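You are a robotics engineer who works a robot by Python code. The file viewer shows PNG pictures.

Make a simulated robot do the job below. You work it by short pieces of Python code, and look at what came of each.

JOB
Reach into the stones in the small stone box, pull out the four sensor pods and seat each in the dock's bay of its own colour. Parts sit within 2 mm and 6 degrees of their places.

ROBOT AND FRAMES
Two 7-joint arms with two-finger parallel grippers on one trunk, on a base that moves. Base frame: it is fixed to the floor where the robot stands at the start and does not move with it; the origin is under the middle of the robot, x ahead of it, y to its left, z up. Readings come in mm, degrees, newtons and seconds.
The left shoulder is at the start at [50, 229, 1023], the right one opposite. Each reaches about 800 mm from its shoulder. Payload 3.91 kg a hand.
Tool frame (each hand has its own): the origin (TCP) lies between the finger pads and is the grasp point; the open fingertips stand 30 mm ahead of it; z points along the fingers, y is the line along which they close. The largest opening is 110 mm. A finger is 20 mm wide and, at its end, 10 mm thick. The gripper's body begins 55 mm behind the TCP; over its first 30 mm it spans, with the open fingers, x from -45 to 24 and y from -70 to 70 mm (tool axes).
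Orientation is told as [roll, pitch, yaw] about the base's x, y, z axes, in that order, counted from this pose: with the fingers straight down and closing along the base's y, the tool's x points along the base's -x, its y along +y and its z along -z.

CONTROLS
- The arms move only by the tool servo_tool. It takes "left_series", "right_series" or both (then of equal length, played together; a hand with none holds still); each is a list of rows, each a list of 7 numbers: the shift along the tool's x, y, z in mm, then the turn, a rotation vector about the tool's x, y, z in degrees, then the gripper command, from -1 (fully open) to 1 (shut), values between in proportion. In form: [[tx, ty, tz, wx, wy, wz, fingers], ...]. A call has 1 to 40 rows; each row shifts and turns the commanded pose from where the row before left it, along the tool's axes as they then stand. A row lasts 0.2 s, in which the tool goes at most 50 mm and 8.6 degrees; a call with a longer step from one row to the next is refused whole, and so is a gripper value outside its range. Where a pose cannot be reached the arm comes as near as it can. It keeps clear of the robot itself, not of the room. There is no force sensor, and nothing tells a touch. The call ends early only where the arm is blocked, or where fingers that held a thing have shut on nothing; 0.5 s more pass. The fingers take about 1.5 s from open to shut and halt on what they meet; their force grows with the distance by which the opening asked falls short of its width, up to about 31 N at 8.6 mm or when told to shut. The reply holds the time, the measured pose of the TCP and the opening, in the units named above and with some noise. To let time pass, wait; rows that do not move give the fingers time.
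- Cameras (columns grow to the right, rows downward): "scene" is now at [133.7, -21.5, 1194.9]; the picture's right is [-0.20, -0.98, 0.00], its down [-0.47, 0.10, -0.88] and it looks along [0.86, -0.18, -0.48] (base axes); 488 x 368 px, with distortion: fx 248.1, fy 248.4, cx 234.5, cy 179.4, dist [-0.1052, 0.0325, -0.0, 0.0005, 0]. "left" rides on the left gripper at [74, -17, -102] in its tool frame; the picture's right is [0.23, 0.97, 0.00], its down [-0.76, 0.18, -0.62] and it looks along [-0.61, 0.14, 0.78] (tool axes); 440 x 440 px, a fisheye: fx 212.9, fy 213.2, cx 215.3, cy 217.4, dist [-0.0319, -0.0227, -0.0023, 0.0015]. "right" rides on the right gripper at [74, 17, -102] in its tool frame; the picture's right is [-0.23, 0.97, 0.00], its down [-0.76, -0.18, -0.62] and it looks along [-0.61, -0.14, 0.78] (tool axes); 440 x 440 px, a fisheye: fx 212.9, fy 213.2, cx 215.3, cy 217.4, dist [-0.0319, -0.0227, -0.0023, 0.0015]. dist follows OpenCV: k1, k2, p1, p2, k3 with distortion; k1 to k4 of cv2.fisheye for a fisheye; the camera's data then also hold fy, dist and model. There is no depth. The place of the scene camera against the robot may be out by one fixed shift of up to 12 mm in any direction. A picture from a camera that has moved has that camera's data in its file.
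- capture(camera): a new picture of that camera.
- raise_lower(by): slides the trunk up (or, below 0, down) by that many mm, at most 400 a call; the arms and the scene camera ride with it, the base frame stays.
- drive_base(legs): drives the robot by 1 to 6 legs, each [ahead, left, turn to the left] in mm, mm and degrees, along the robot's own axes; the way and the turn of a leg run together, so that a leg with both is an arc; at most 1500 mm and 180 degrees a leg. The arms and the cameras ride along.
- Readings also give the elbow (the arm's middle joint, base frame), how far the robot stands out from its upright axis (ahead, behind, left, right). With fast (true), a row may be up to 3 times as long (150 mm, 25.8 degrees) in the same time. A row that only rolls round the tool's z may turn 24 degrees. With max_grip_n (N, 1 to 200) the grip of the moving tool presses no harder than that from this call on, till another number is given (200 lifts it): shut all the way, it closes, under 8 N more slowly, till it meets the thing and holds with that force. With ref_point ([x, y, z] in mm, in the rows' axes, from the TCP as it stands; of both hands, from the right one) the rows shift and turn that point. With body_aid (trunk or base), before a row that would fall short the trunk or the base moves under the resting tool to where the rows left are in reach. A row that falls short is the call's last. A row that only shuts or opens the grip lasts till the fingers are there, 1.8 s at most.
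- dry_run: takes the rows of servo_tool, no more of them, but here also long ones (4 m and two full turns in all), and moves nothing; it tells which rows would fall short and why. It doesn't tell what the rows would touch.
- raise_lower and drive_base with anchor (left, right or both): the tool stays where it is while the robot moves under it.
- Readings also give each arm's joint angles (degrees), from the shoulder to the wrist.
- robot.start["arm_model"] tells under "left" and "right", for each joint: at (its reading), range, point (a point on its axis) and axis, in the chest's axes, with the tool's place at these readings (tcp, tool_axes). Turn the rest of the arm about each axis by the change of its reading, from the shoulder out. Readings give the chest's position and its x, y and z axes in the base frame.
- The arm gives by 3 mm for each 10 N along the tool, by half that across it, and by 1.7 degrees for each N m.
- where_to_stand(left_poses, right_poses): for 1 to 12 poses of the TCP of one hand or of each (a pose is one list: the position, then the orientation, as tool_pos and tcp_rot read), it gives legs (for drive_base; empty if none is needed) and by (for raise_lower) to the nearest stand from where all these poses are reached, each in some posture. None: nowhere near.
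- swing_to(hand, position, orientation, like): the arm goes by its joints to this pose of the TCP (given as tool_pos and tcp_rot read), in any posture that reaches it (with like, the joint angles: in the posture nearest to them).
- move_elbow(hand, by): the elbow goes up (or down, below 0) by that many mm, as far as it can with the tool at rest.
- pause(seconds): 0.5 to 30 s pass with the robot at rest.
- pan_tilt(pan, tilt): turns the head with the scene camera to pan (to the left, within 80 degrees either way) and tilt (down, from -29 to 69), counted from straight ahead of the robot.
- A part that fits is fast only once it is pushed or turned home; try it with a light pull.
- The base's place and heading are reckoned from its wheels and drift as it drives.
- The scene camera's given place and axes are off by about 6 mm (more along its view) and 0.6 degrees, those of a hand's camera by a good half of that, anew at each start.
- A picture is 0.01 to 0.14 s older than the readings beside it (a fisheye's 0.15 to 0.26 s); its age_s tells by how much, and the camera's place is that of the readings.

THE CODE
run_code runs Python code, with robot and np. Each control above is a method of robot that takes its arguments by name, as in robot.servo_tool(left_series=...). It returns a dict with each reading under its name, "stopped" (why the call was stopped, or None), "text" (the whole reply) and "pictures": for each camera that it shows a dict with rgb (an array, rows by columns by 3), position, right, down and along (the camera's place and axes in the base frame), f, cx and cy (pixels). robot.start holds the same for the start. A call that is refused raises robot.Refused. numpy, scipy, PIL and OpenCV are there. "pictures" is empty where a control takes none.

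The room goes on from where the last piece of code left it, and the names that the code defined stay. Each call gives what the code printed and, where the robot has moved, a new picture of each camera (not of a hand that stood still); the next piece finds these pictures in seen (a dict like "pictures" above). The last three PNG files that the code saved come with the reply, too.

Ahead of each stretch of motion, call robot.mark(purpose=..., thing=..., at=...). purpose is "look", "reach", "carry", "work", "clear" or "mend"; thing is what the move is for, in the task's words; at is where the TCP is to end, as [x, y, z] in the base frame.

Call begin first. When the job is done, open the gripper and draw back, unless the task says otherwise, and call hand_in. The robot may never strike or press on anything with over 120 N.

Request:
begin()

```text
The code runs in /workdir/runs/start0.
time_s: 0.0
left_tool_pos: [442.0, 66.0, 1133.4]
left_tcp_rot: [0.0, 0.0, 0.0]
left_gripper_width: 109.7
left_joint angles: [122.3, 16.1, -81.5, 70.9, -64.1, 115.2, -117.0]
left_elbow: [305.0, 292.4, 1188.1]
right_tool_pos: [352.7, -220.4, 1077.8]
right_tcp_rot: [-0.1, 0.1, 0.0]
right_gripper_width: 110.2
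right_joint angles: [119.4, 51.3, -78.3, 108.6, -58.9, 115.2, -113.7]
right_elbow: [231.2, -459.2, 1132.1]
trunk travel left (down, up): [-243.0, 260.0]
robot x, y, heading: [0.5, 0.2, -0.0]
stands out: [488.0, 295.0, 363.0, 525.0]
chest position: [-2.0, -1.1, 1022.9]
chest axes: [[1.0, 0.0, 0.0], [0.0, 1.0, 0.0], [0.0, 0.0, 1.0]]
head pan, tilt: [-11.6, 28.7]
at 0 s; pictures: scene, right, left
```

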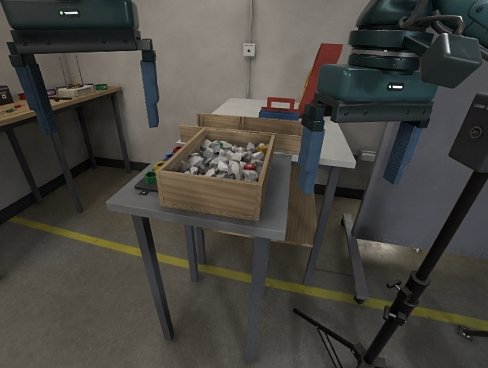

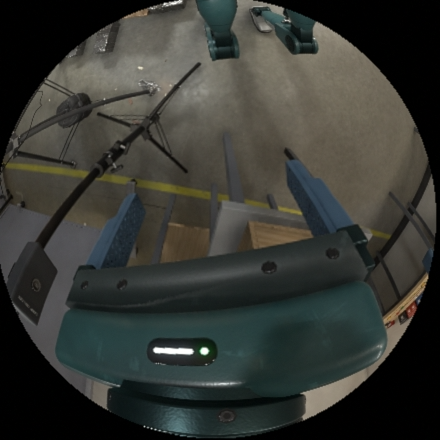

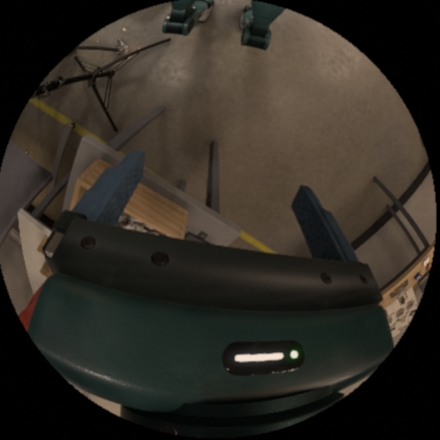

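```python
import numpy as np, cv2, json
from PIL import Image
st=robot.start
print(st.keys())
print(st['text'])
print(st['arm_model'])
for k,p in st['pictures'].items():
    print(k,{a:b for a,b in p.items() if a!='rgb'})
p=st['pictures']['scene']
im=Image.fromarray(p['rgb']).crop((100,90,320,255)).resize((1320,990),Image.LANCZOS); im.save('a.png')
```

```text
dict_keys(['stopped', 'text', 'time_s', 'left_tool_pos', 'left_tcp_rot', 'left_gripper_width', 'left_joint angles', 'left_elbow', 'right_tool_pos', 'right_tcp_rot', 'right_gripper_width', 'right_joint angles', 'right_elbow', 'trunk travel left (down, up)', 'robot x, y, heading', 'stands out', 'chest position', 'chest axes', 'head pan, tilt', 'pictures', 'arm_model'])
time_s: 0.0
left_tool_pos: [442.0, 66.0, 1133.4]
left_tcp_rot: [0.0, 0.0, 0.0]
left_gripper_width: 109.7
left_joint angles: [122.3, 16.1, -81.5, 70.9, -64.1, 115.2, -117.0]
left_elbow: [305.0, 292.4, 1188.1]
right_tool_pos: [352.7, -220.4, 1077.8]
right_tcp_rot: [-0.1, 0.1, 0.0]
right_gripper_width: 110.2
right_joint angles: [119.4, 51.3, -78.3, 108.6, -58.9, 115.2, -113.7]
right_elbow: [231.2, -459.2, 1132.1]
trunk travel left (down, up): [-243.0, 260.0]
robot x, y, heading: [0.5, 0.2, -0.0]
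stands out: [488.0, 295.0, 363.0, 525.0]
chest position: [-2.0, -1.1, 1022.9]
chest axes: [[1.0, 0.0, 0.0], [0.0, 1.0, 0.0], [0.0, 0.0, 1.0]]
head pan, tilt: [-11.6, 28.7]
{'left': {'at': [122.26, 16.15, -81.45, 70.9, -64.1, 115.16, -116.97], 'range': [[-66.0, 170.0], [-23.0, 147.0], [-147.0, 147.0], [2.0, 144.0], [-164.0, 164.0], [-115.0, 115.0], [-172.0, 172.0]], 'point': [[50.0, 164.6, 0.0], [50.0, 229.0, 0.0], [125.5, 254.9, 47.7], [304.9, 296.2, 164.4], [358.6, 230.2, 213.1], [442.4, 65.7, 299.9], [442.4, 65.7, 244.9]], 'axis': [[0.0, -1.0, 0.0], [-0.5338, 0.0, 0.8456], [-0.8123, -0.2781, -0.5127], [0.5628, -0.1428, -0.8142], [-0.4106, 0.8066, -0.4253], [0.8912, 0.4536, -0.0001], [0.0, 0.0001, 1.0]], 'slides': [False, False, False, False, False, False, False], 'tcp': [442.4, 65.7, 109.9], 'tool_axes': [[-1.0, 0.0, 0.0], [0.0, 1.0, -0.0001], [0.0, -0.0001, -1.0]]}, 'right': {'at': [119.42, 51.35, -78.32, 108.61, -58.94, 115.16, -113.67], 'range': [[-66.0, 170.0], [-23.0, 147.0], [-147.0, 147.0], [2.0, 144.0], [-164.0, 164.0], [-115.0, 115.0], [-172.0, 172.0]], 'point': [[50.0, -164.6, 0.0], [50.0, -229.0, 0.0], [100.6, -301.6, 28.5], [230.0, -458.9, 106.2], [278.8, -390.2, 156.3], [353.0, -221.1, 243.1], [353.0, -221.1, 188.1]], 'axis': [[0.0, -1.0, 0.0], [0.4912, 0.0, -0.871], [0.544, -0.781, 0.3068], [-0.6187, -0.1264, 0.7754], [0.3635, 0.8289, 0.4252], [-0.9158, 0.4016, 0.0001], [0.0, 0.0, -1.0]], 'slides': [False, False, False, False, False, False, False], 'tcp': [353.0, -221.1, 53.1], 'tool_axes': [[-1.0, 0.0001, 0.0], [0.0001, 1.0, 0.0], [0.0, 0.0, -1.0]]}}
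scene {'position': array([ 133.7,  -21.5, 1194.9]), 'right': array([-0.2015, -0.9795,  0.    ]), 'down': array([-0.4706,  0.0968, -0.877 ]), 'along': array([ 0.859 , -0.1767, -0.4804]), 'f': 248.1, 'cx': 234.5, 'cy': 179.4, 'fy': 248.4, 'dist': array([-0.1052,  0.0325, -0.    ,  0.0005,  0.    ]), 'model': 'radial', 'age_s': 0.022}
right {'position': array([ 277.6, -203.9, 1178.1]), 'right': array([2.276e-01, 9.737e-01, 4.000e-04]), 'down': array([ 0.7625, -0.1785,  0.6219]), 'along': array([ 0.6056, -0.1413, -0.7831]), 'f': 212.9, 'cx': 215.3, 'cy': 217.4, 'fy': 213.2, 'dist': array([-0.0319, -0.0227, -0.0023,  0.0015]), 'model': 'fisheye', 'age_s': 0.213}
left {'position': array([ 367.1,   48.2, 1236.5]), 'right': array([-2.275e-01,  9.737e-01,  2.000e-04]), 'down': array([0.7612, 0.1778, 0.6236]), 'along': array([ 0.6072,  0.142 , -0.7818]), 'f': 212.9, 'cx': 215.3, 'cy': 217.4, 'fy': 213.2, 'dist': array([-0.0319, -0.0227, -0.0023,  0.0015]), 'model': 'fisheye', 'age_s': 0.22}
at 0 s; pictures: a.png
```

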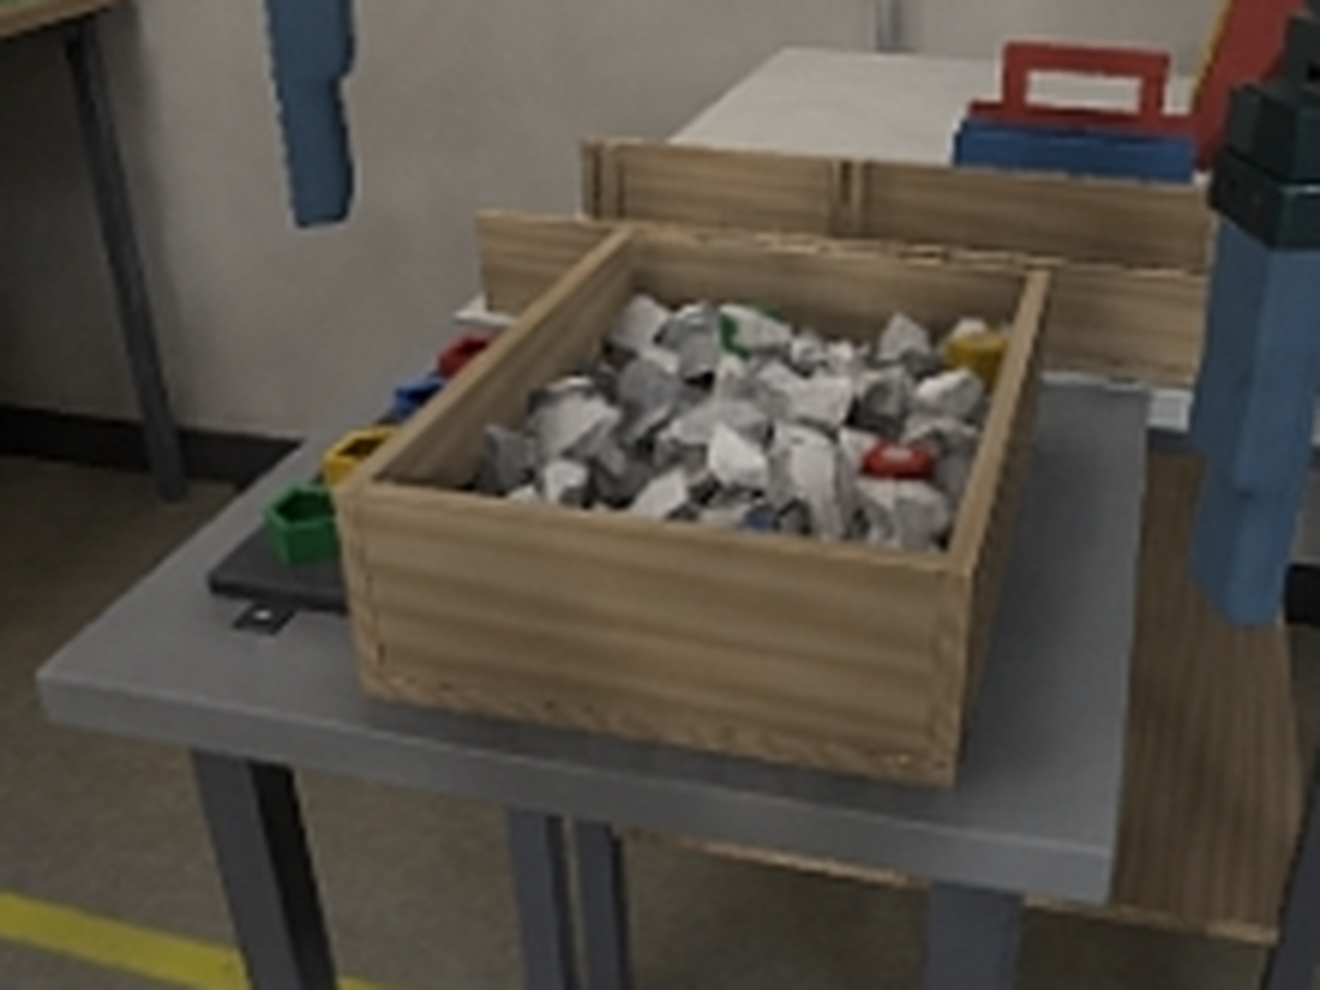

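```python
from scipy.spatial.transform import Rotation as Rot
from PIL import ImageDraw
def K(p): return np.array([[p['f'],0,p['cx']],[0,p['fy'],p['cy']],[0,0,1.]])
def Rc(p): return np.stack([p['right'],p['down'],p['along']],1)
def ray(p,u,v):
    pt=np.array([[[u,v]]],float)
    if p['model']=='fisheye': q=cv2.fisheye.undistortPoints(pt,K(p),np.array(p['dist'],float))
    else: q=cv2.undistortPointsIter(pt,K(p),np.array(p['dist'],float),None,None,(3,100,1e-9))
    d=Rc(p)@np.array([q[0,0,0],q[0,0,1],1.]); return d/np.linalg.norm(d)
def proj(p,P):
    P=np.asarray(P,float); X=(P.reshape(-1,3)-p['position'])@Rc(p)
    k=p['dist']
    if p['model']=='fisheye':
        r=np.hypot(X[:,0],X[:,1])+1e-12; th=np.arctan2(r,X[:,2])
        td=th*(1+k[0]*th**2+k[1]*th**4+k[2]*th**6+k[3]*th**8)
        x=X[:,0]/r*td; y=X[:,1]/r*td
    else:
        a=X[:,0]/X[:,2]; b=X[:,1]/X[:,2]; r2=a*a+b*b; s=1+k[0]*r2+k[1]*r2**2+k[4]*r2**3
        x=a*s+2*k[2]*a*b+k[3]*(r2+2*a*a); y=b*s+k[2]*(r2+2*b*b)+2*k[3]*a*b
    return np.stack([p['f']*x+p['cx'],p['fy']*y+p['cy']],1).reshape(P.shape[:-1]+(2,))
def onz(p,u,v,z):
    d=ray(p,u,v); return p['position']+d*(z-p['position'][2])/d[2]
def tri(obs):
    A=np.zeros((3,3));b=np.zeros(3)
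    for p,u,v in obs:
        d=ray(p,u,v);M=np.eye(3)-np.outer(d,d);A+=M;b+=M@p['position']
    P=np.linalg.solve(A,b)
    return P.round(1),[ (proj(p,P)-[u,v]).round(1) for p,u,v in obs]
def crop(p,box,s,name,grid=True,gain=1.0,pts=None):
    rgb=p['rgb'] if isinstance(p,dict) else p
    rgb=np.clip(rgb.astype(float)*gain,0,255).astype(np.uint8)
    im=Image.fromarray(rgb).crop(box); im=im.resize((im.width*s,im.height*s),Image.BICUBIC)
    d=ImageDraw.Draw(im)
    if grid:
        stp=10 if s>=5 else 20
        for u in range((box[0]//stp+1)*stp,box[2],stp):
            x=(u-box[0]+.5)*s; d.line([x,0,x,8],fill='yellow'); d.text((x+2,8),str(u),fill='yellow')
            for v in range((box[1]//stp+1)*stp,box[3],stp):
                y=(v-box[1]+.5)*s; d.point([x,y],fill='cyan')
        for v in range((box[1]//stp+1)*stp,box[3],stp):
            y=(v-box[1]+.5)*s; d.line([0,y,8,y],fill='yellow'); d.text((10,y-5),str(v),fill='yellow')
    if pts is not None:
        for u,v in pts:
            x=(u-box[0]+.5)*s;y=(v-box[1]+.5)*s; d.ellipse([x-2,y-2,x+2,y+2],fill='magenta')
    im.save(name); return im
def cap(cam,n=4):
    ps=[robot.capture(camera=cam)['pictures'][cam] for i in range(n)]
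    p=dict(ps[-1]); p['rgb']=np.mean([q['rgb'].astype(float) for q in ps],0).round().astype(np.uint8)
    for k in ['position','right','down','along']: p[k]=np.mean([q[k] for q in ps],0)
    return p
S0=cap('scene');L0=cap('left');R0=cap('right')
crop(S0,(100,100,320,260),6,'a.png',gain=1.3)
crop(L0,(20,110,280,290),5,'b.png',gain=1.4)
crop(R0,(140,150,380,300),5,'c.png',gain=1.3)
```

```text
at 0 s; pictures: a.png, b.png, c.png
```

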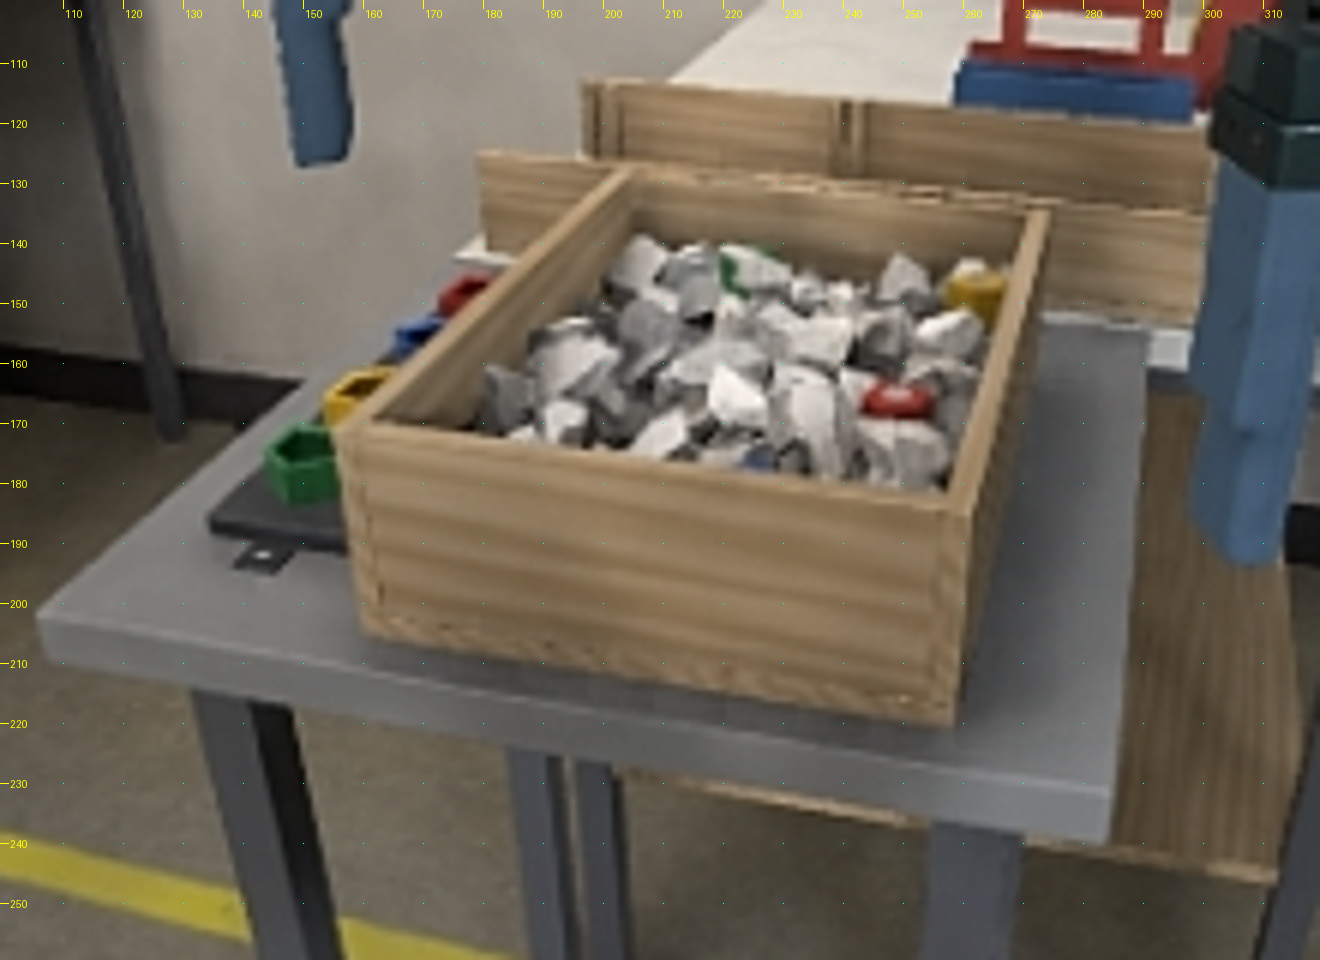

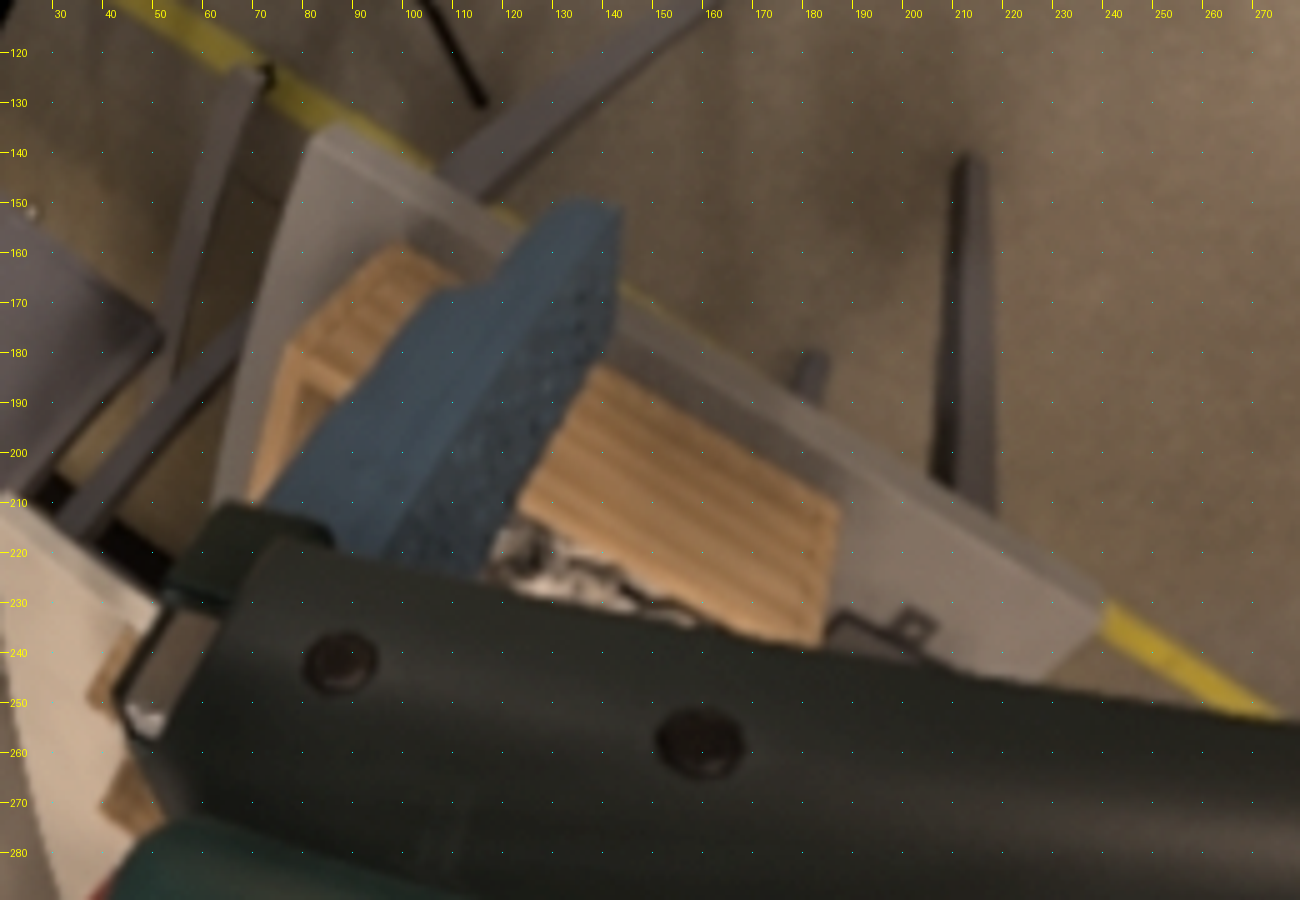

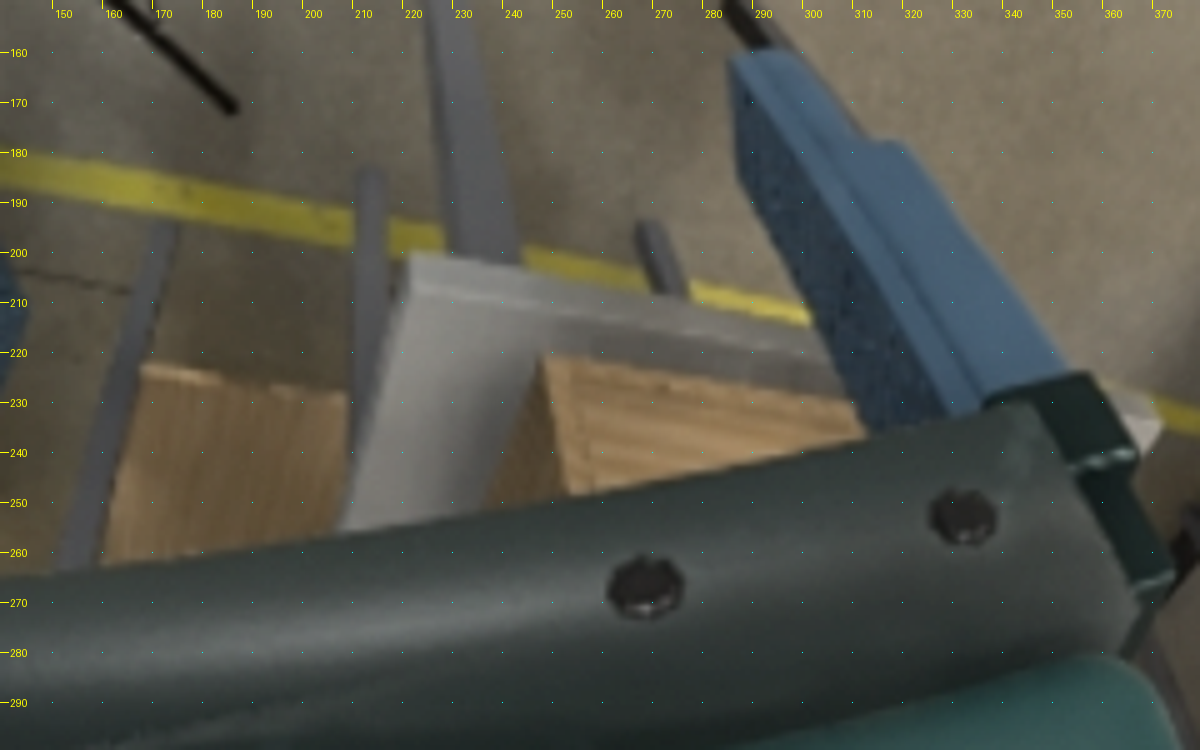

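```python
print('table near right',tri([(S0,284.7,231.5),(L0,82,139),(R0,221.5,207)]))
print('table near left',tri([(S0,105.5,202),(L0,240,236),(R0,372,234)]))
print('box bottom near right',tri([(S0,258.3,220),(L0,99,158),(R0,247.7,220)]))
print('box bottom near left',tri([(S0,159.7,204.7),(L0,187.5,211)]))
print('box top near right',tri([(S0,261.3,185),(L0,77,179)]))
print('screw',tri([(S0,143,192),(L0,202,235)]))
for z in [840,850,860]:
    print(z,[onz(S0,u,v,z).round() for u,v in [(284.7,231.5),(105.5,202),(290.5,155),(175,145)]])
```

```text
table near right (array([ 547.4, -241.6,  801.9]), [array([5.5, 2.2]), array([-0. ,  1.9]), array([5.1, 0.5])])
table near left (array([764.6, 215.4, 796.4]), [array([3.7, 3.8]), array([0.4, 1.5]), array([2.5, 1.5])])
box bottom near right (array([ 594.4, -189.5,  805.8]), [array([5.1, 3.1]), array([-0.6,  2.4]), array([5.2, 0.6])])
box bottom near left (array([661.9,  55.3, 850.3]), [array([ 1.2, -0.5]), array([ 1.4, -0.2])])
box top near right (array([ 572.2, -171.7,  930.9]), [array([ 0.7, -0.6]), array([ 0.9, -0.4])])
screw (array([722.4, 101.2, 856.1]), [array([ 1.2, -0.5]), array([ 1.4, -0.2])])
840 [array([ 517., -211.,  840.]), array([716., 204., 840.]), array([ 909., -390.,  840.]), array([1099.,   25.,  840.])]
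850 [array([ 506., -206.,  850.]), array([699., 197., 850.]), array([ 887., -380.,  850.]), array([1072.,   23.,  850.])]
860 [array([ 495., -201.,  860.]), array([683., 191., 860.]), array([ 865., -369.,  860.]), array([1044.,   22.,  860.])]
at 0 s; pictures: none, as the robot has not moved
```

```python
R00=np.diag([-1.,1,-1])
def Rt(rot): return Rot.from_euler('xyz',rot,degrees=True).as_matrix()@R00
def fing(pos,rot,w):
    R=Rt(rot);P=[]
    for s in(-1,1):
        for x in(-10,10):
            for y in (w/2,w/2+10): P.append(np.array(pos)+R@np.array([x,s*y,30]))
    return np.array(P)
FL=fing(st['left_tool_pos'],st['left_tcp_rot'],110);FR=fing(st['right_tool_pos'],st['right_tcp_rot'],110)
crop(S0,(0,60,440,260),3,'a.png',gain=1.3,pts=np.r_[proj(S0,FL),proj(S0,FR)])
crop(L0,(100,120,360,260),5,'b.png',gain=1.4,pts=proj(L0,FL))
crop(R0,(100,120,360,260),5,'c.png',gain=1.3,pts=proj(R0,FR))
for p in (S0,L0,R0): print({a:b for a,b in p.items() if a!='rgb'})
for z in (800,850):
    print(onz(S0,284.7,231.5,z),onz(L0,82,139,z),onz(R0,221.5,207,z))
    print(onz(S0,105.5,202,z),onz(L0,240,236,z),onz(R0,372,234,z))
```

```text
{'position': array([ 133.7,  -21.5, 1194.9]), 'right': array([-0.2015, -0.9795,  0.    ]), 'down': array([-0.4706,  0.0968, -0.877 ]), 'along': array([ 0.859 , -0.1767, -0.4804]), 'f': 248.1, 'cx': 234.5, 'cy': 179.4, 'fy': 248.4, 'dist': array([-0.1052,  0.0325, -0.    ,  0.0005,  0.    ]), 'model': 'radial', 'age_s': 0.022}
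{'position': array([ 367.1,   48.2, 1236.5]), 'right': array([-2.275e-01,  9.737e-01,  2.000e-04]), 'down': array([0.7612, 0.1778, 0.6236]), 'along': array([ 0.6072,  0.142 , -0.7818]), 'f': 212.9, 'cx': 215.3, 'cy': 217.4, 'fy': 213.2, 'dist': array([-0.0319, -0.0227, -0.0023,  0.0015]), 'model': 'fisheye', 'age_s': 0.22}
{'position': array([ 277.6, -203.9, 1178.1]), 'right': array([2.276e-01, 9.737e-01, 4.000e-04]), 'down': array([ 0.7625, -0.1785,  0.6219]), 'along': array([ 0.6056, -0.1413, -0.7831]), 'f': 212.9, 'cx': 215.3, 'cy': 217.4, 'fy': 213.2, 'dist': array([-0.0319, -0.0227, -0.0023,  0.0015]), 'model': 'fisheye', 'age_s': 0.213}
[ 559.65444735 -232.66056783  800.        ] [ 543.11528343 -242.59304226  800.        ] [ 544.86098174 -252.32942403  800.        ]
[781.49617764 229.03888258 800.        ] [755.91011016 211.20967408 800.        ] [748.32016346 195.63595468 800.        ]
[ 505.72250922 -205.92461343  850.        ] [ 522.9531662  -209.28341542  850.        ] [ 509.51834993 -245.92510983  850.        ]
[699.47589686 197.31706913 850.        ] [711.3728696  192.53731737 850.        ] [686.07205933 142.80126086 850.        ]
at 0 s; pictures: a.png, b.png, c.png
```

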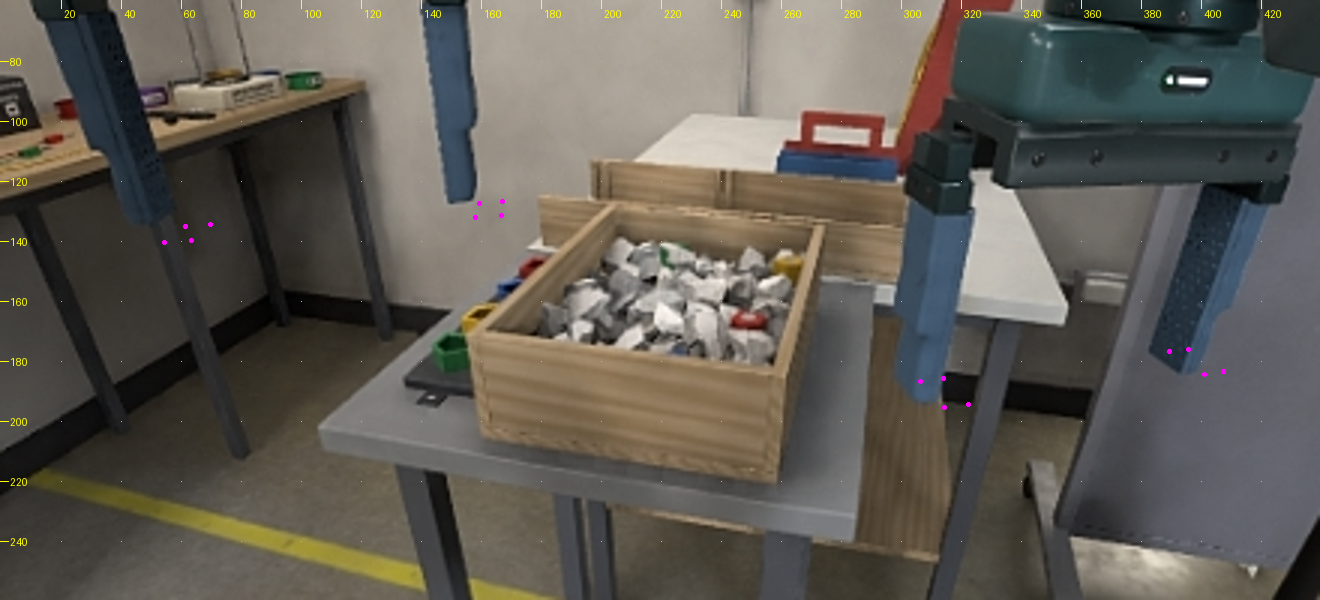

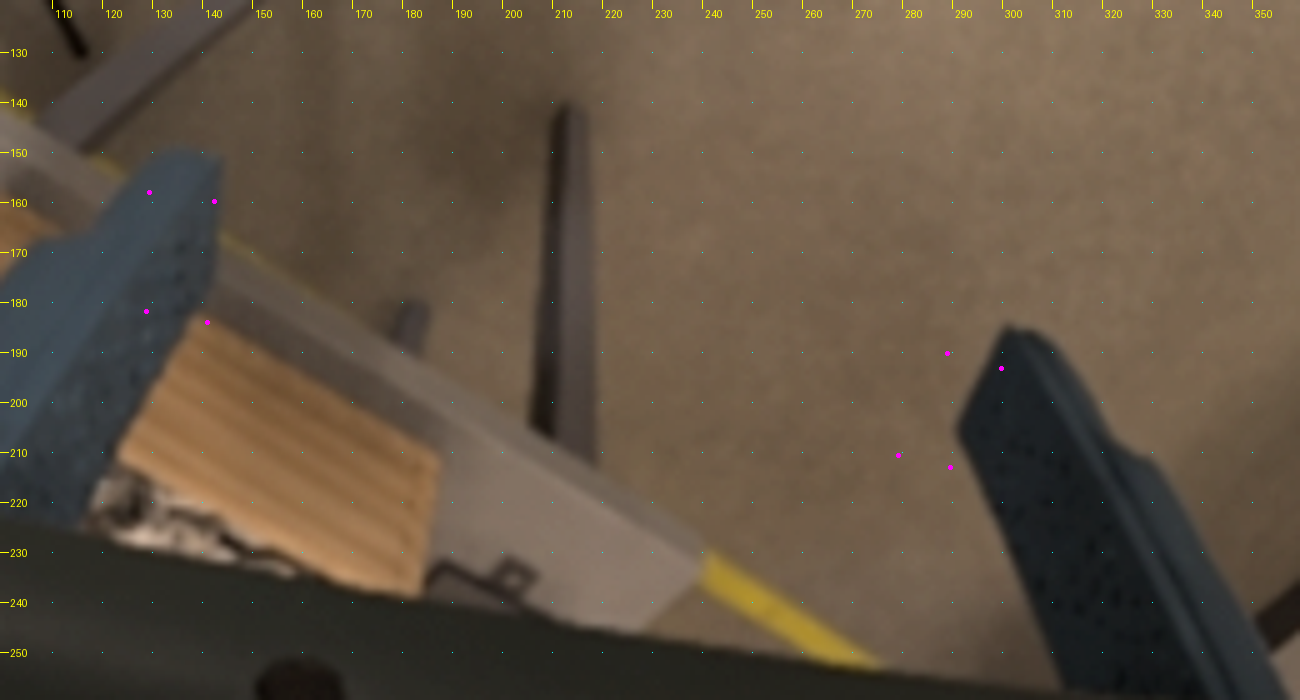

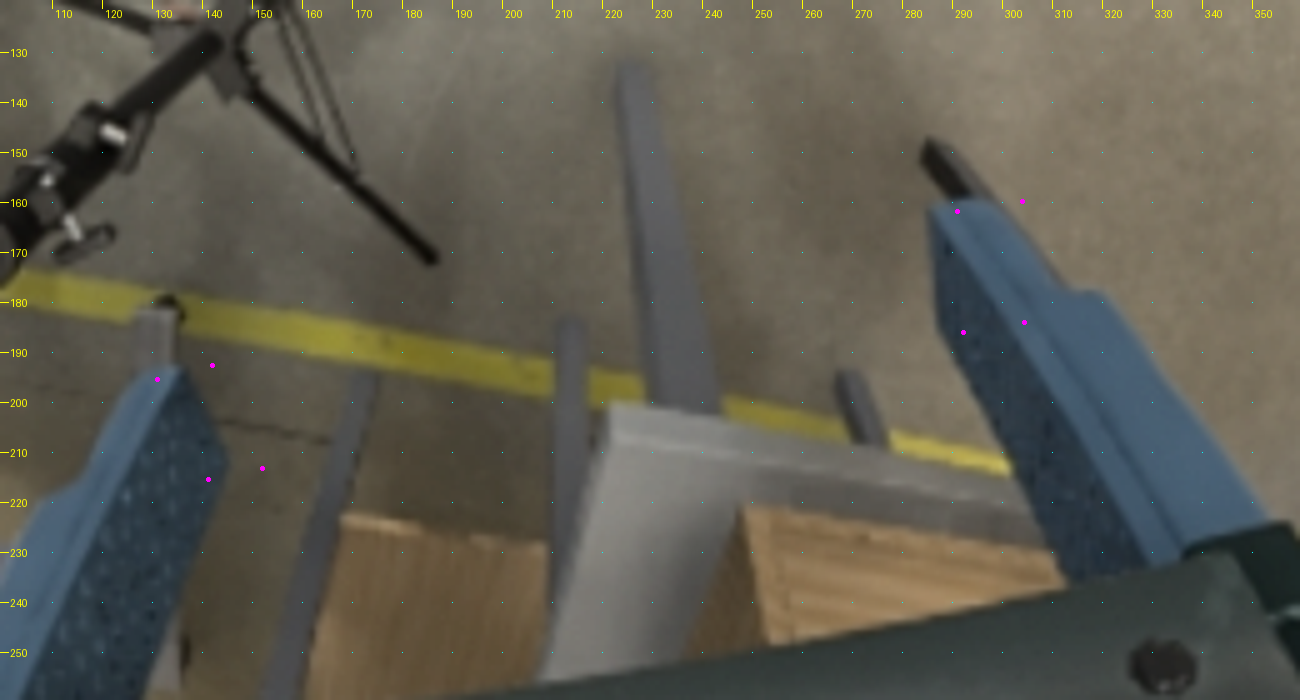

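```python
crop(S0,(0,0,488,368),3,'a.png',gain=1.6)
crop(L0,(20,0,420,260),3,'b.png',gain=1.6)
crop(R0,(20,0,420,260),3,'c.png',gain=1.4)
```

```text
at 0 s; pictures: a.png, b.png, c.png
```

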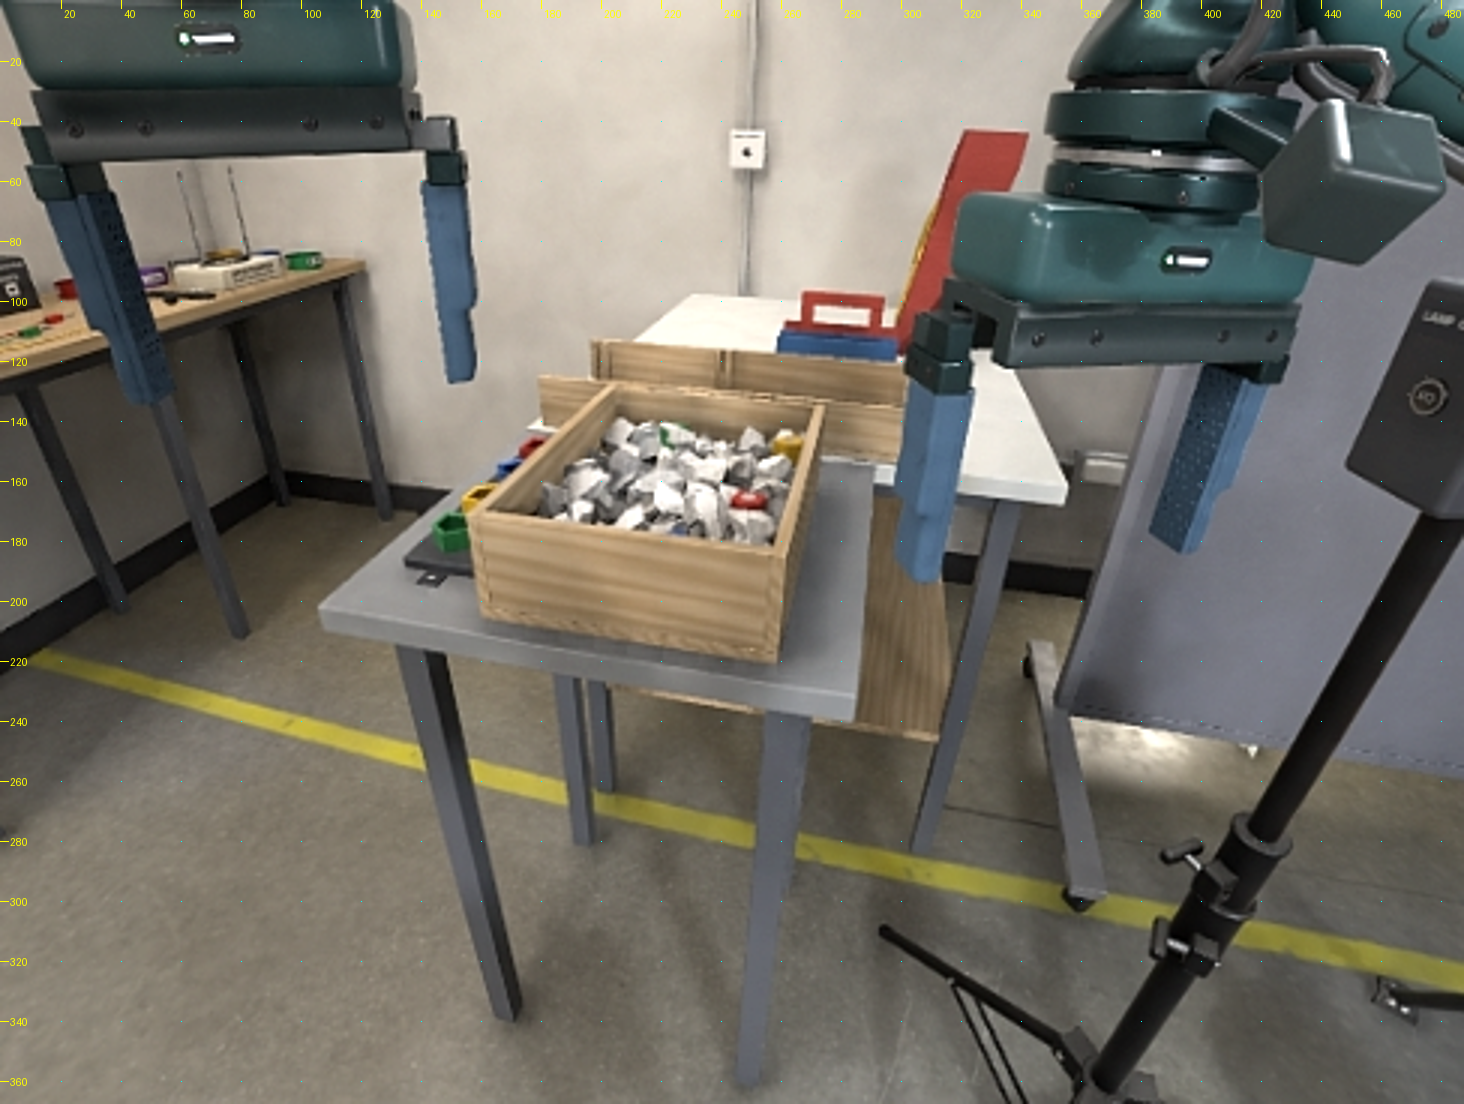

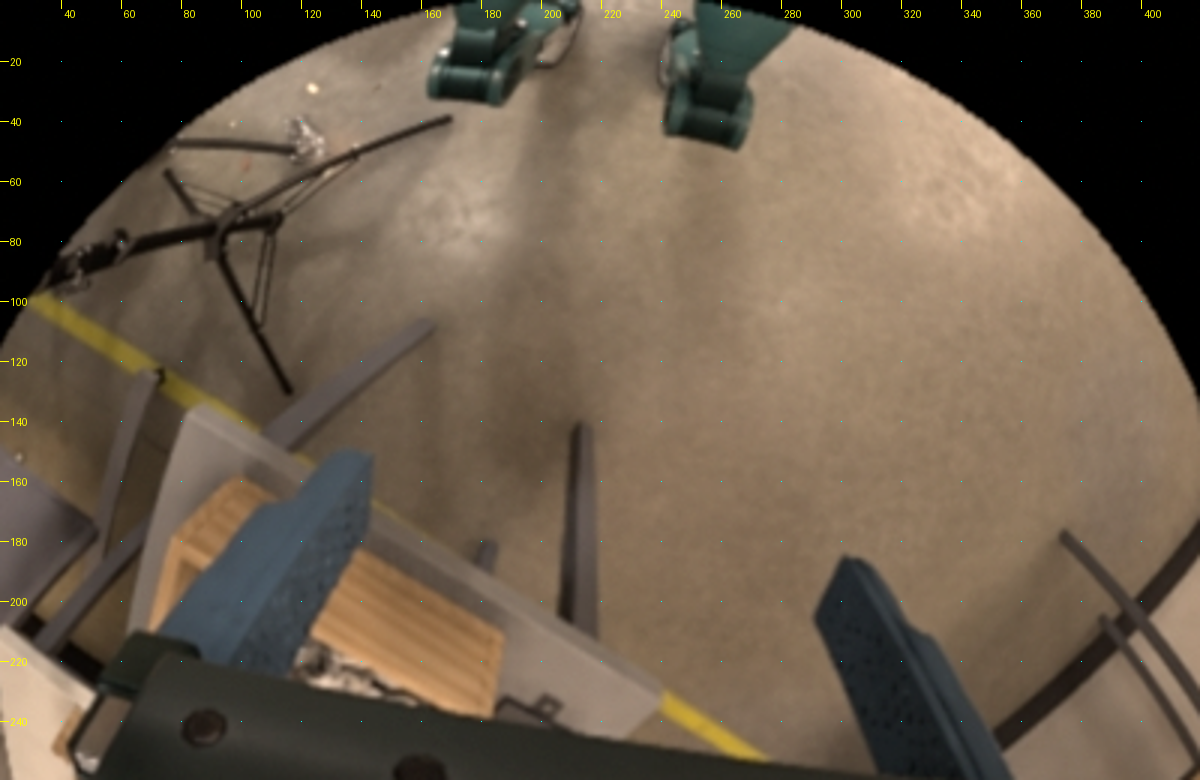

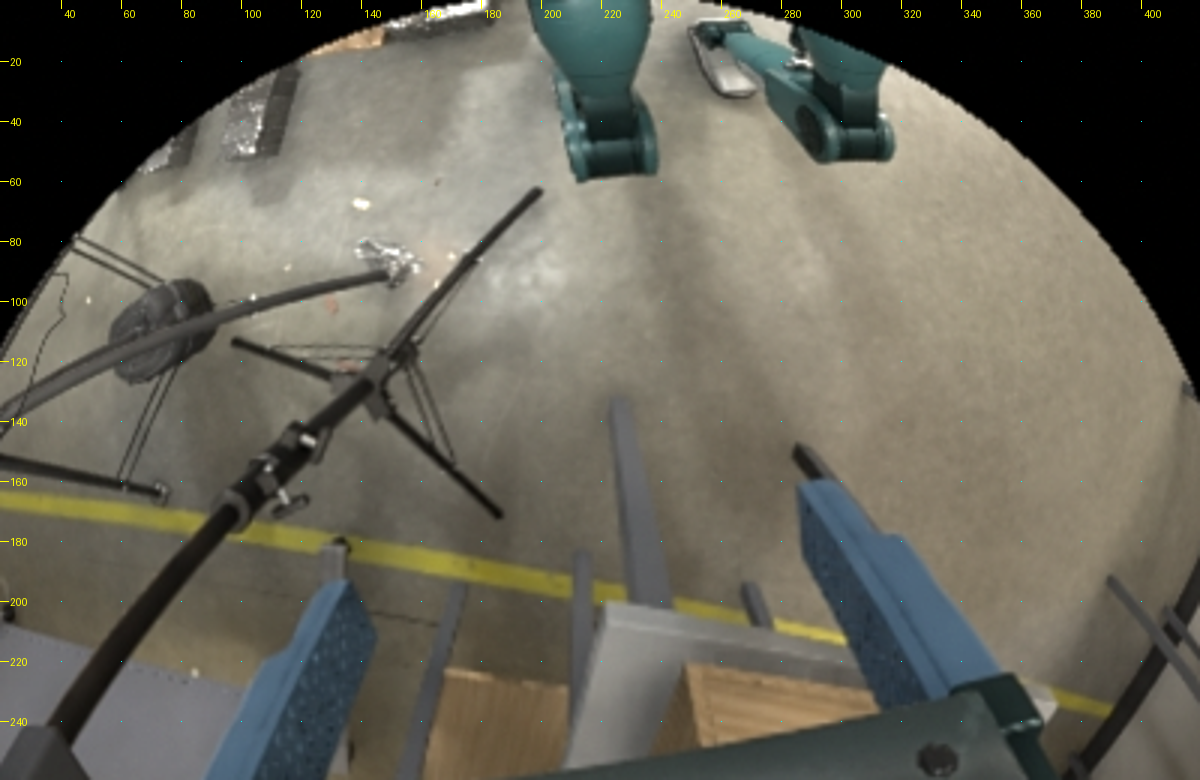

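```python
from scipy.optimize import least_squares
def corr(p,c):
    q=dict(p);R=Rc(p); q['position']=p['position']+R@c[:3]
    R2=R@Rot.from_rotvec(np.radians(c[3:6])).as_matrix()
    q['right'],q['down'],q['along']=R2.T; return q
S0['cam']='scene';L0['cam']='left';R0['cam']='right'
def tp(r,h,v): return np.array(r[h+'_tool_pos'])+Rt(r[h+'_tcp_rot'])@np.array(v,float)
known=[(L0,tp(st,'left',[10,-55,30]),144,151),(L0,tp(st,'left',[-10,-55,30]),142.3,175.5),(L0,tp(st,'left',[10,55,30]),300.8,184),(L0,tp(st,'left',[-10,55,30]),290.5,205.5),
(R0,tp(st,'right',[10,-55,30]),135.3,192.6),(R0,tp(st,'right',[-10,-55,30]),145.6,212.5),(R0,tp(st,'right',[10,55,30]),285,161.3),(R0,tp(st,'right',[-10,55,30]),287,185),
(S0,tp(st,'left',[10,-55,30]),148.7,127.3),(S0,tp(st,'left',[10,55,30]),51.5,134),(S0,tp(st,'right',[10,55,30]),313,193.3),(S0,tp(st,'right',[10,-55,30]),393.5,184.5),(S0,tp(st,'right',[-10,-55,30]),382.5,177.3)]
feat={'tNR':[(S0,284.7,231.5),(L0,82,139),(R0,221.5,207)],'tNL':[(S0,105.5,202),(L0,240,236),(R0,372,234)],
'bNR':[(S0,258.3,220),(L0,99,158),(R0,247.7,220)],'bNL':[(S0,159.7,204.7),(L0,187.5,211)],'btNR':[(S0,261.3,185),(L0,77,179)],'screw':[(S0,143,192),(L0,202,235)],
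'trip':[(S0,294,309.7),(L0,116,130.3),(R0,186,171.3)],'leg':[(S0,79.5,212),(L0,374,177.5),(R0,389.5,192)],'foot':[(S0,362,297.5),(L0,69.5,123.5),(R0,130.5,181.5)]}
CAL={k:np.zeros(6) for k in('scene','left','right')}
def bundle(feat,known):
    names=list(feat);x0=np.r_[CAL['scene'],CAL['left'],CAL['right'],np.concatenate([tri(feat[n])[0] for n in names])]
    def f(x):
        C=dict(zip(('scene','left','right'),x[:18].reshape(3,6)));r=[]
        for p,P,u,v in known: r+=list((proj(corr(p,C[p['cam']]),P)-[u,v])/0.8)
        for i,n in enumerate(names):
            for p,u,v in feat[n]: r+=list((proj(corr(p,C[p['cam']]),x[18+3*i:21+3*i])-[u,v])/0.6)
        r+=list(C['scene']/[9,9,12,.6,.6,.6])+list(C['left']/[4,4,7,.35,.35,.35])+list(C['right']/[4,4,7,.35,.35,.35])
        return np.array(r)
    s=least_squares(f,x0,loss='soft_l1')
    for k,c in zip(('scene','left','right'),s.x[:18].reshape(3,6)): CAL[k]=c;print(k,c.round(2))
    print('rms',np.sqrt(np.mean(s.fun**2)).round(2),'max',np.abs(s.fun).max().round(1))
    return dict(zip(names,s.x[18:].reshape(-1,3))),s
P,s=bundle(feat,known)
for k in P: print(k,P[k].round(1))
def C(p): return corr(p,CAL[p['cam']])
S=C(S0);zt=P['tNR'][2];zb=P['btNR'][2]
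print('table',[onz(S,u,v,zt).round() for u,v in [(284.7,231.5),(105.5,202),(290.5,155),(175,145)]])
print('boxtop',[onz(S,u,v,zb).round() for u,v in [(261.3,185),(155,171),(274.5,134.5),(202.5,127)]])
print('bays',[onz(S,u,v,zt+35).round() for u,v in [(151,174),(160,164),(171,155),(178,148)]])
print('pods',[onz(S,u,v,zb-35).round() for u,v in [(249,165),(262,146.5),(224,143),(226,176)]])
R=C(R0);print('tripod',[onz(R,u,v,0).round() for u,v in [(199,63),(186,171),(98,113)]],'legs',[onz(R,u,v,0).round() for u,v in [(226,132),(285,148)]])
print('knees',tri([(C(L0),175,33),(R,224,58)]),tri([(C(L0),253,46),(R,305,53)]))
print('lampbox',tri([(S,473,172),(R,37,241)]))
```

```text
scene [ 8.91 -1.32  3.51 -0.86  0.44 -0.87]
left [-4.56  3.56 11.95  0.05 -0.18 -0.28]
right [ 3.86 -0.45  0.88 -0.3   0.31  0.31]
rms 18.59 max 175.4
tNR [ 554.6 -247.5  793.7]
tNL [762.7 208.3 795.2]
bNR [ 600.9 -194.4  798.5]
bNL [700.5  49.7 808.9]
btNR [ 599.4 -193.5  904. ]
screw [769.9 100.4 811. ]
trip [ 788.9 -492.6   26.4]
leg [518.7 171.6 911.2]
foot [ 731.  -827.1   99.5]
table [array([ 555., -248.,  794.]), array([761., 209., 794.]), array([ 982., -442.,  794.]), array([1165.,   14.,  794.])]
boxtop [array([ 600., -194.,  904.]), array([712.,  51., 904.]), array([ 927., -343.,  904.]), array([1050., -100.,  904.])]
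bays [array([843.,  83., 829.]), array([911.,  59., 829.]), array([979.,  24., 829.]), array([1042.,   -2.,  829.])]
pods [array([ 774., -211.,  869.]), array([ 908., -293.,  869.]), array([ 962., -167.,  869.]), array([ 718., -133.,  869.])]
tripod [array([ 184., -255.,    0.]), array([ 802., -499.,    0.]), array([ 253., -909.,    0.])] legs [array([ 616., -208.,    0.]), array([778., 123.,   0.])]
knees (array([ 215.8, -148.7,  408. ]), [array([-0.2,  0.3]), array([ 0.1, -0.4])]) (array([219.3, 138.2, 440.7]), [array([-0.3,  0.3]), array([ 0.1, -0.4])])
lampbox (array([ 374.4, -472.4, 1032.8]), [array([ 2.4, -0.8]), array([ 1.8, -0.4])])
at 0 s; pictures: none, as the robot has not moved
```

```python
feat.pop('leg')
P,s=bundle(feat,known)
print(s.fun.round(1))
for k in P: print(k,P[k].round(1))
S=C(S0);zt=P['bNR'][2];zb=P['btNR'][2]
print('table',[onz(S,u,v,zt).round() for u,v in [(284.7,231.5),(105.5,202),(290.5,155),(175,145)]])
print('boxtop',[onz(S,u,v,zb).round() for u,v in [(261.3,185),(155,171),(274.5,134.5),(202.5,127)]])
bays0=[onz(S,u,v,zt+35).round() for u,v in [(151,174),(160,164),(171,155),(178,148)]];print(bays0)
pods0=[onz(S,u,v,zb-35).round() for u,v in [(249,165),(262,146.5),(224,143),(226,176)]];print(pods0)
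poses=[[*b[:2],870,0,0,-25] for b in bays0]+[[*b[:2],870,0,0,-25] for b in pods0]
poses=[[float(x) for x in q] for q in poses]
print(robot.where_to_stand(left_poses=poses)['text'])
print(robot.where_to_stand(right_poses=poses)['text'])
```

```text
scene [ 7.45 -2.21  3.62 -1.    0.66 -0.82]
left [-4.52  3.55 11.77  0.04 -0.17 -0.31]
right [ 4.74 -0.5   1.31 -0.27  0.03  0.14]
rms 0.62 max 2.0
[ 0.4 -2.   0.   0.4 -0.2  0.2 -0.8  0.7  0.1 -0.2  0.2  0.6  0.1 -1.2
 -0.3  0.1 -0.3  0.3 -0.1  0.1  0.8  0.1 -0.2 -0.4 -0.3 -1.1  0.   0.4
 -0.  -0.3  0.1  0.8  0.  -0.5  0.8 -0.7 -0.7  0.4  0.1  1.7 -0.9  0.4
  0.6  0.2  0.3 -0.1  0.3 -0.  -0.2  0.2 -0.2  0.1  0.3 -0.1  0.3 -0.
 -0.  -0.3 -0.   0.4 -0.1 -0.9 -0.1  0.1 -0.2  0.   0.   0.   0.8 -0.2
  0.3 -1.7  1.1 -1.4 -1.1  0.9  1.7  0.1 -0.5 -0.9  1.2 -0.1  0.2 -0.8
  0.1  0.4]
tNR [ 555.9 -249.2  791.1]
tNL [765.9 208.8 791.1]
bNR [ 602.5 -195.9  795.5]
bNL [702.7  49.5 806.5]
btNR [ 600.7 -194.7  902.5]
screw [773.  100.4 808.1]
trip [ 799.4 -505.    -1. ]
foot [ 742.  -850.8   69.1]
table [array([ 552., -247.,  796.]), array([758., 206., 796.]), array([ 974., -440.,  796.]), array([1156.,   11.,  796.])]
boxtop [array([ 601., -195.,  902.]), array([714.,  50., 902.]), array([ 927., -345.,  902.]), array([1050., -102.,  902.])]
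[array([838.,  80., 831.]), array([904.,  56., 831.]), array([972.,  21., 831.]), array([1033.,   -4.,  831.])]
[array([ 774., -213.,  867.]), array([ 908., -295.,  867.]), array([ 961., -169.,  867.]), array([ 719., -134.,  867.])]
legs: [[375.0, 75.0, 0.0], [0.0, 0.0, -60.0]]
by: 0.0
legs: [[450.0, 225.0, 0.0], [0.0, 0.0, 15.0]]
by: 100.0
at 0 s; pictures: scene
```

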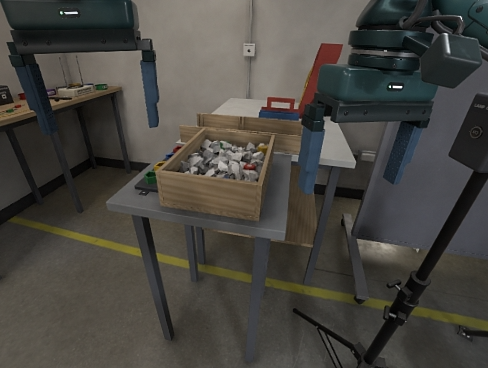

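```python
AM=st['arm_model']['right']
def fk(q,m=AM):
    R=np.eye(3);t=np.zeros(3);pts=[]
    for i in range(7):
        a=np.array(m['axis'][i]);a=a/np.linalg.norm(a);p=np.array(m['point'][i])
        pts.append(R@p+t)
        Ri=Rot.from_rotvec(a*np.radians(q[i]-m['at'][i])).as_matrix()
        t=R@(p-Ri@p)+t;R=R@Ri
    return R@np.array(m['tcp'])+t,R@np.array(m['tool_axes']).T,np.array(pts)
rng=np.array(AM['range'])
def ik(P,R,q0):
    def f(q):
        p,r,_=fk(q); return np.r_[p-P,Rot.from_matrix(r@R.T).as_rotvec()*300,0.5*((q-rng.mean(1))/(np.diff(rng)[:,0]/2))**3]
    s=least_squares(f,q0,bounds=(rng[:,0],rng[:,1]));return s.x,np.linalg.norm(s.fun[:6])
for up in (100,180):
  print('up',up)
  for b in [bays0[0],bays0[3]]+pods0:
    for z in (850,1000):
        q,e=ik(np.array([b[0]-470,b[1]-280,z-1023-up]),Rt([0,0,-25]),np.array([80,50,-60,80,-50,90,-80.]))
        print(b[:2],z,q.round(),round(e,1))
```

```text
up 100
[838.  80.] 850 [  82.   54.  -98.  122. -102.   80.  -86.] 0.0
[838.  80.] 1000 [ 111.   54. -101.  123.  -76.   89.  -88.] 0.0
[1033.   -4.] 850 [  84.   40.  -96.   70.  -91.   79. -125.] 0.0
[1033.   -4.] 1000 [ 104.   40. -102.   71.  -79.   91. -125.] 0.0
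[ 774. -213.] 850 [  15.  105.  -43.  112.  -86.   60. -142.] 0.0
[ 774. -213.] 1000 [  31.  113.  -34.  112.  -72.   82. -146.] 0.0
[ 908. -295.] 850 [  72.   75.  -83.   69.  -91.   79. -161.] 0.0
[ 908. -295.] 1000 [ 104.   75.  -95.   69.  -90.   99. -161.] 0.0
[ 961. -169.] 850 [  79.   64.  -90.   78.  -93.   80. -141.] 0.0
[ 961. -169.] 1000 [ 105.   65.  -99.   79.  -84.   95. -141.] 0.0
[ 719. -134.] 850 [  17.  111.  -50.  132.  -95.   54. -123.] 0.0
[ 719. -134.] 1000 [  45.  118.  -42.  133.  -71.   82. -133.] 0.0
up 180
[838.  80.] 850 [  68.   52.  -96.  116. -113.   75.  -87.] 0.0
[838.  80.] 1000 [  96.   55. -100.  125.  -90.   84.  -86.] 0.0
[1033.   -4.] 850 [  74.   37.  -93.   63.  -96.   73. -127.] 0.0
[1033.   -4.] 1000 [  94.   41.  -99.   72.  -85.   85. -124.] 0.0
[ 774. -213.] 850 [   4.   95.  -40.  106.  -96.   55. -139.] 0.0
[ 774. -213.] 1000 [  28.  109.  -44.  114.  -80.   70. -144.] 0.0
[ 908. -295.] 850 [  60.   69.  -79.   61.  -91.   70. -164.] 0.0
[ 908. -295.] 1000 [  86.   77.  -87.   71.  -90.   89. -161.] 0.0
[ 961. -169.] 850 [  68.   60.  -87.   71.  -95.   71. -143.] 0.0
[ 961. -169.] 1000 [  91.   66.  -94.   80.  -89.   87. -141.] 0.0
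[ 719. -134.] 850 [   0.  100.  -44.  125. -110.   49. -117.] 0.0
[ 719. -134.] 1000 [  38.  115.  -53.  135.  -84.   68. -129.] 0.0
at 0 s; pictures: none, as the robot has not moved
```

```python
robot.mark(purpose='reach',thing='small stone box',at=[794,-19,1198])
r=robot.drive_base(legs=[[100,200,0],[396,138,-15]]);print(r['text'])
if not r['stopped']:
    r=robot.raise_lower(by=120)
    r=robot.pan_tilt(pan=-42,tilt=50);print(r['text'])
```

```text
time_s: 4.4
left_tool_pos: [957.9, 228.5, 1132.0]
left_tcp_rot: [0.0, 0.1, -15.3]
left_gripper_width: 109.7
left_joint angles: [122.2, 16.1, -81.5, 70.8, -64.1, 115.2, -117.0]
left_elbow: [883.3, 485.4, 1188.5]
right_tool_pos: [794.2, -25.8, 1075.3]
right_tcp_rot: [0.1, 0.1, -15.3]
right_gripper_width: 110.2
right_joint angles: [119.4, 51.3, -78.3, 108.6, -58.9, 115.2, -113.7]
right_elbow: [614.7, -222.6, 1129.2]
trunk travel left (down, up): [-243.0, 260.0]
robot x, y, heading: [511.5, 283.1, -15.1]
stands out: [490.0, 295.0, 363.0, 524.0]
chest position: [512.3, 281.9, 1023.6]
chest axes: [[0.9644, -0.2646, -0.0013], [0.2646, 0.9644, -0.0003], [0.0013, 0.0, 1.0]]
head pan, tilt: [-11.6, 28.7]
time_s: 7.8
left_tool_pos: [955.8, 226.6, 1253.2]
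left_tcp_rot: [0.0, 0.0, -15.3]
left_gripper_width: 109.7
left_joint angles: [122.1, 16.1, -81.2, 71.0, -64.2, 115.2, -116.8]
left_elbow: [885.6, 488.8, 1307.9]
right_tool_pos: [793.6, -26.0, 1197.5]
right_tcp_rot: [0.1, 0.0, -15.3]
right_gripper_width: 110.2
right_joint angles: [119.3, 51.4, -78.2, 108.7, -59.0, 115.2, -113.6]
right_elbow: [612.4, -217.6, 1247.8]
trunk travel left (down, up): [-363.0, 140.0]
robot x, y, heading: [511.5, 283.1, -15.1]
stands out: [488.0, 295.0, 363.0, 525.0]
chest position: [511.7, 281.8, 1143.6]
chest axes: [[0.9644, -0.2646, 0.0], [0.2646, 0.9644, 0.0], [0.0, 0.0, 1.0]]
head pan, tilt: [-41.9, 49.9]
at 8 s; pictures: scene, right, left
```

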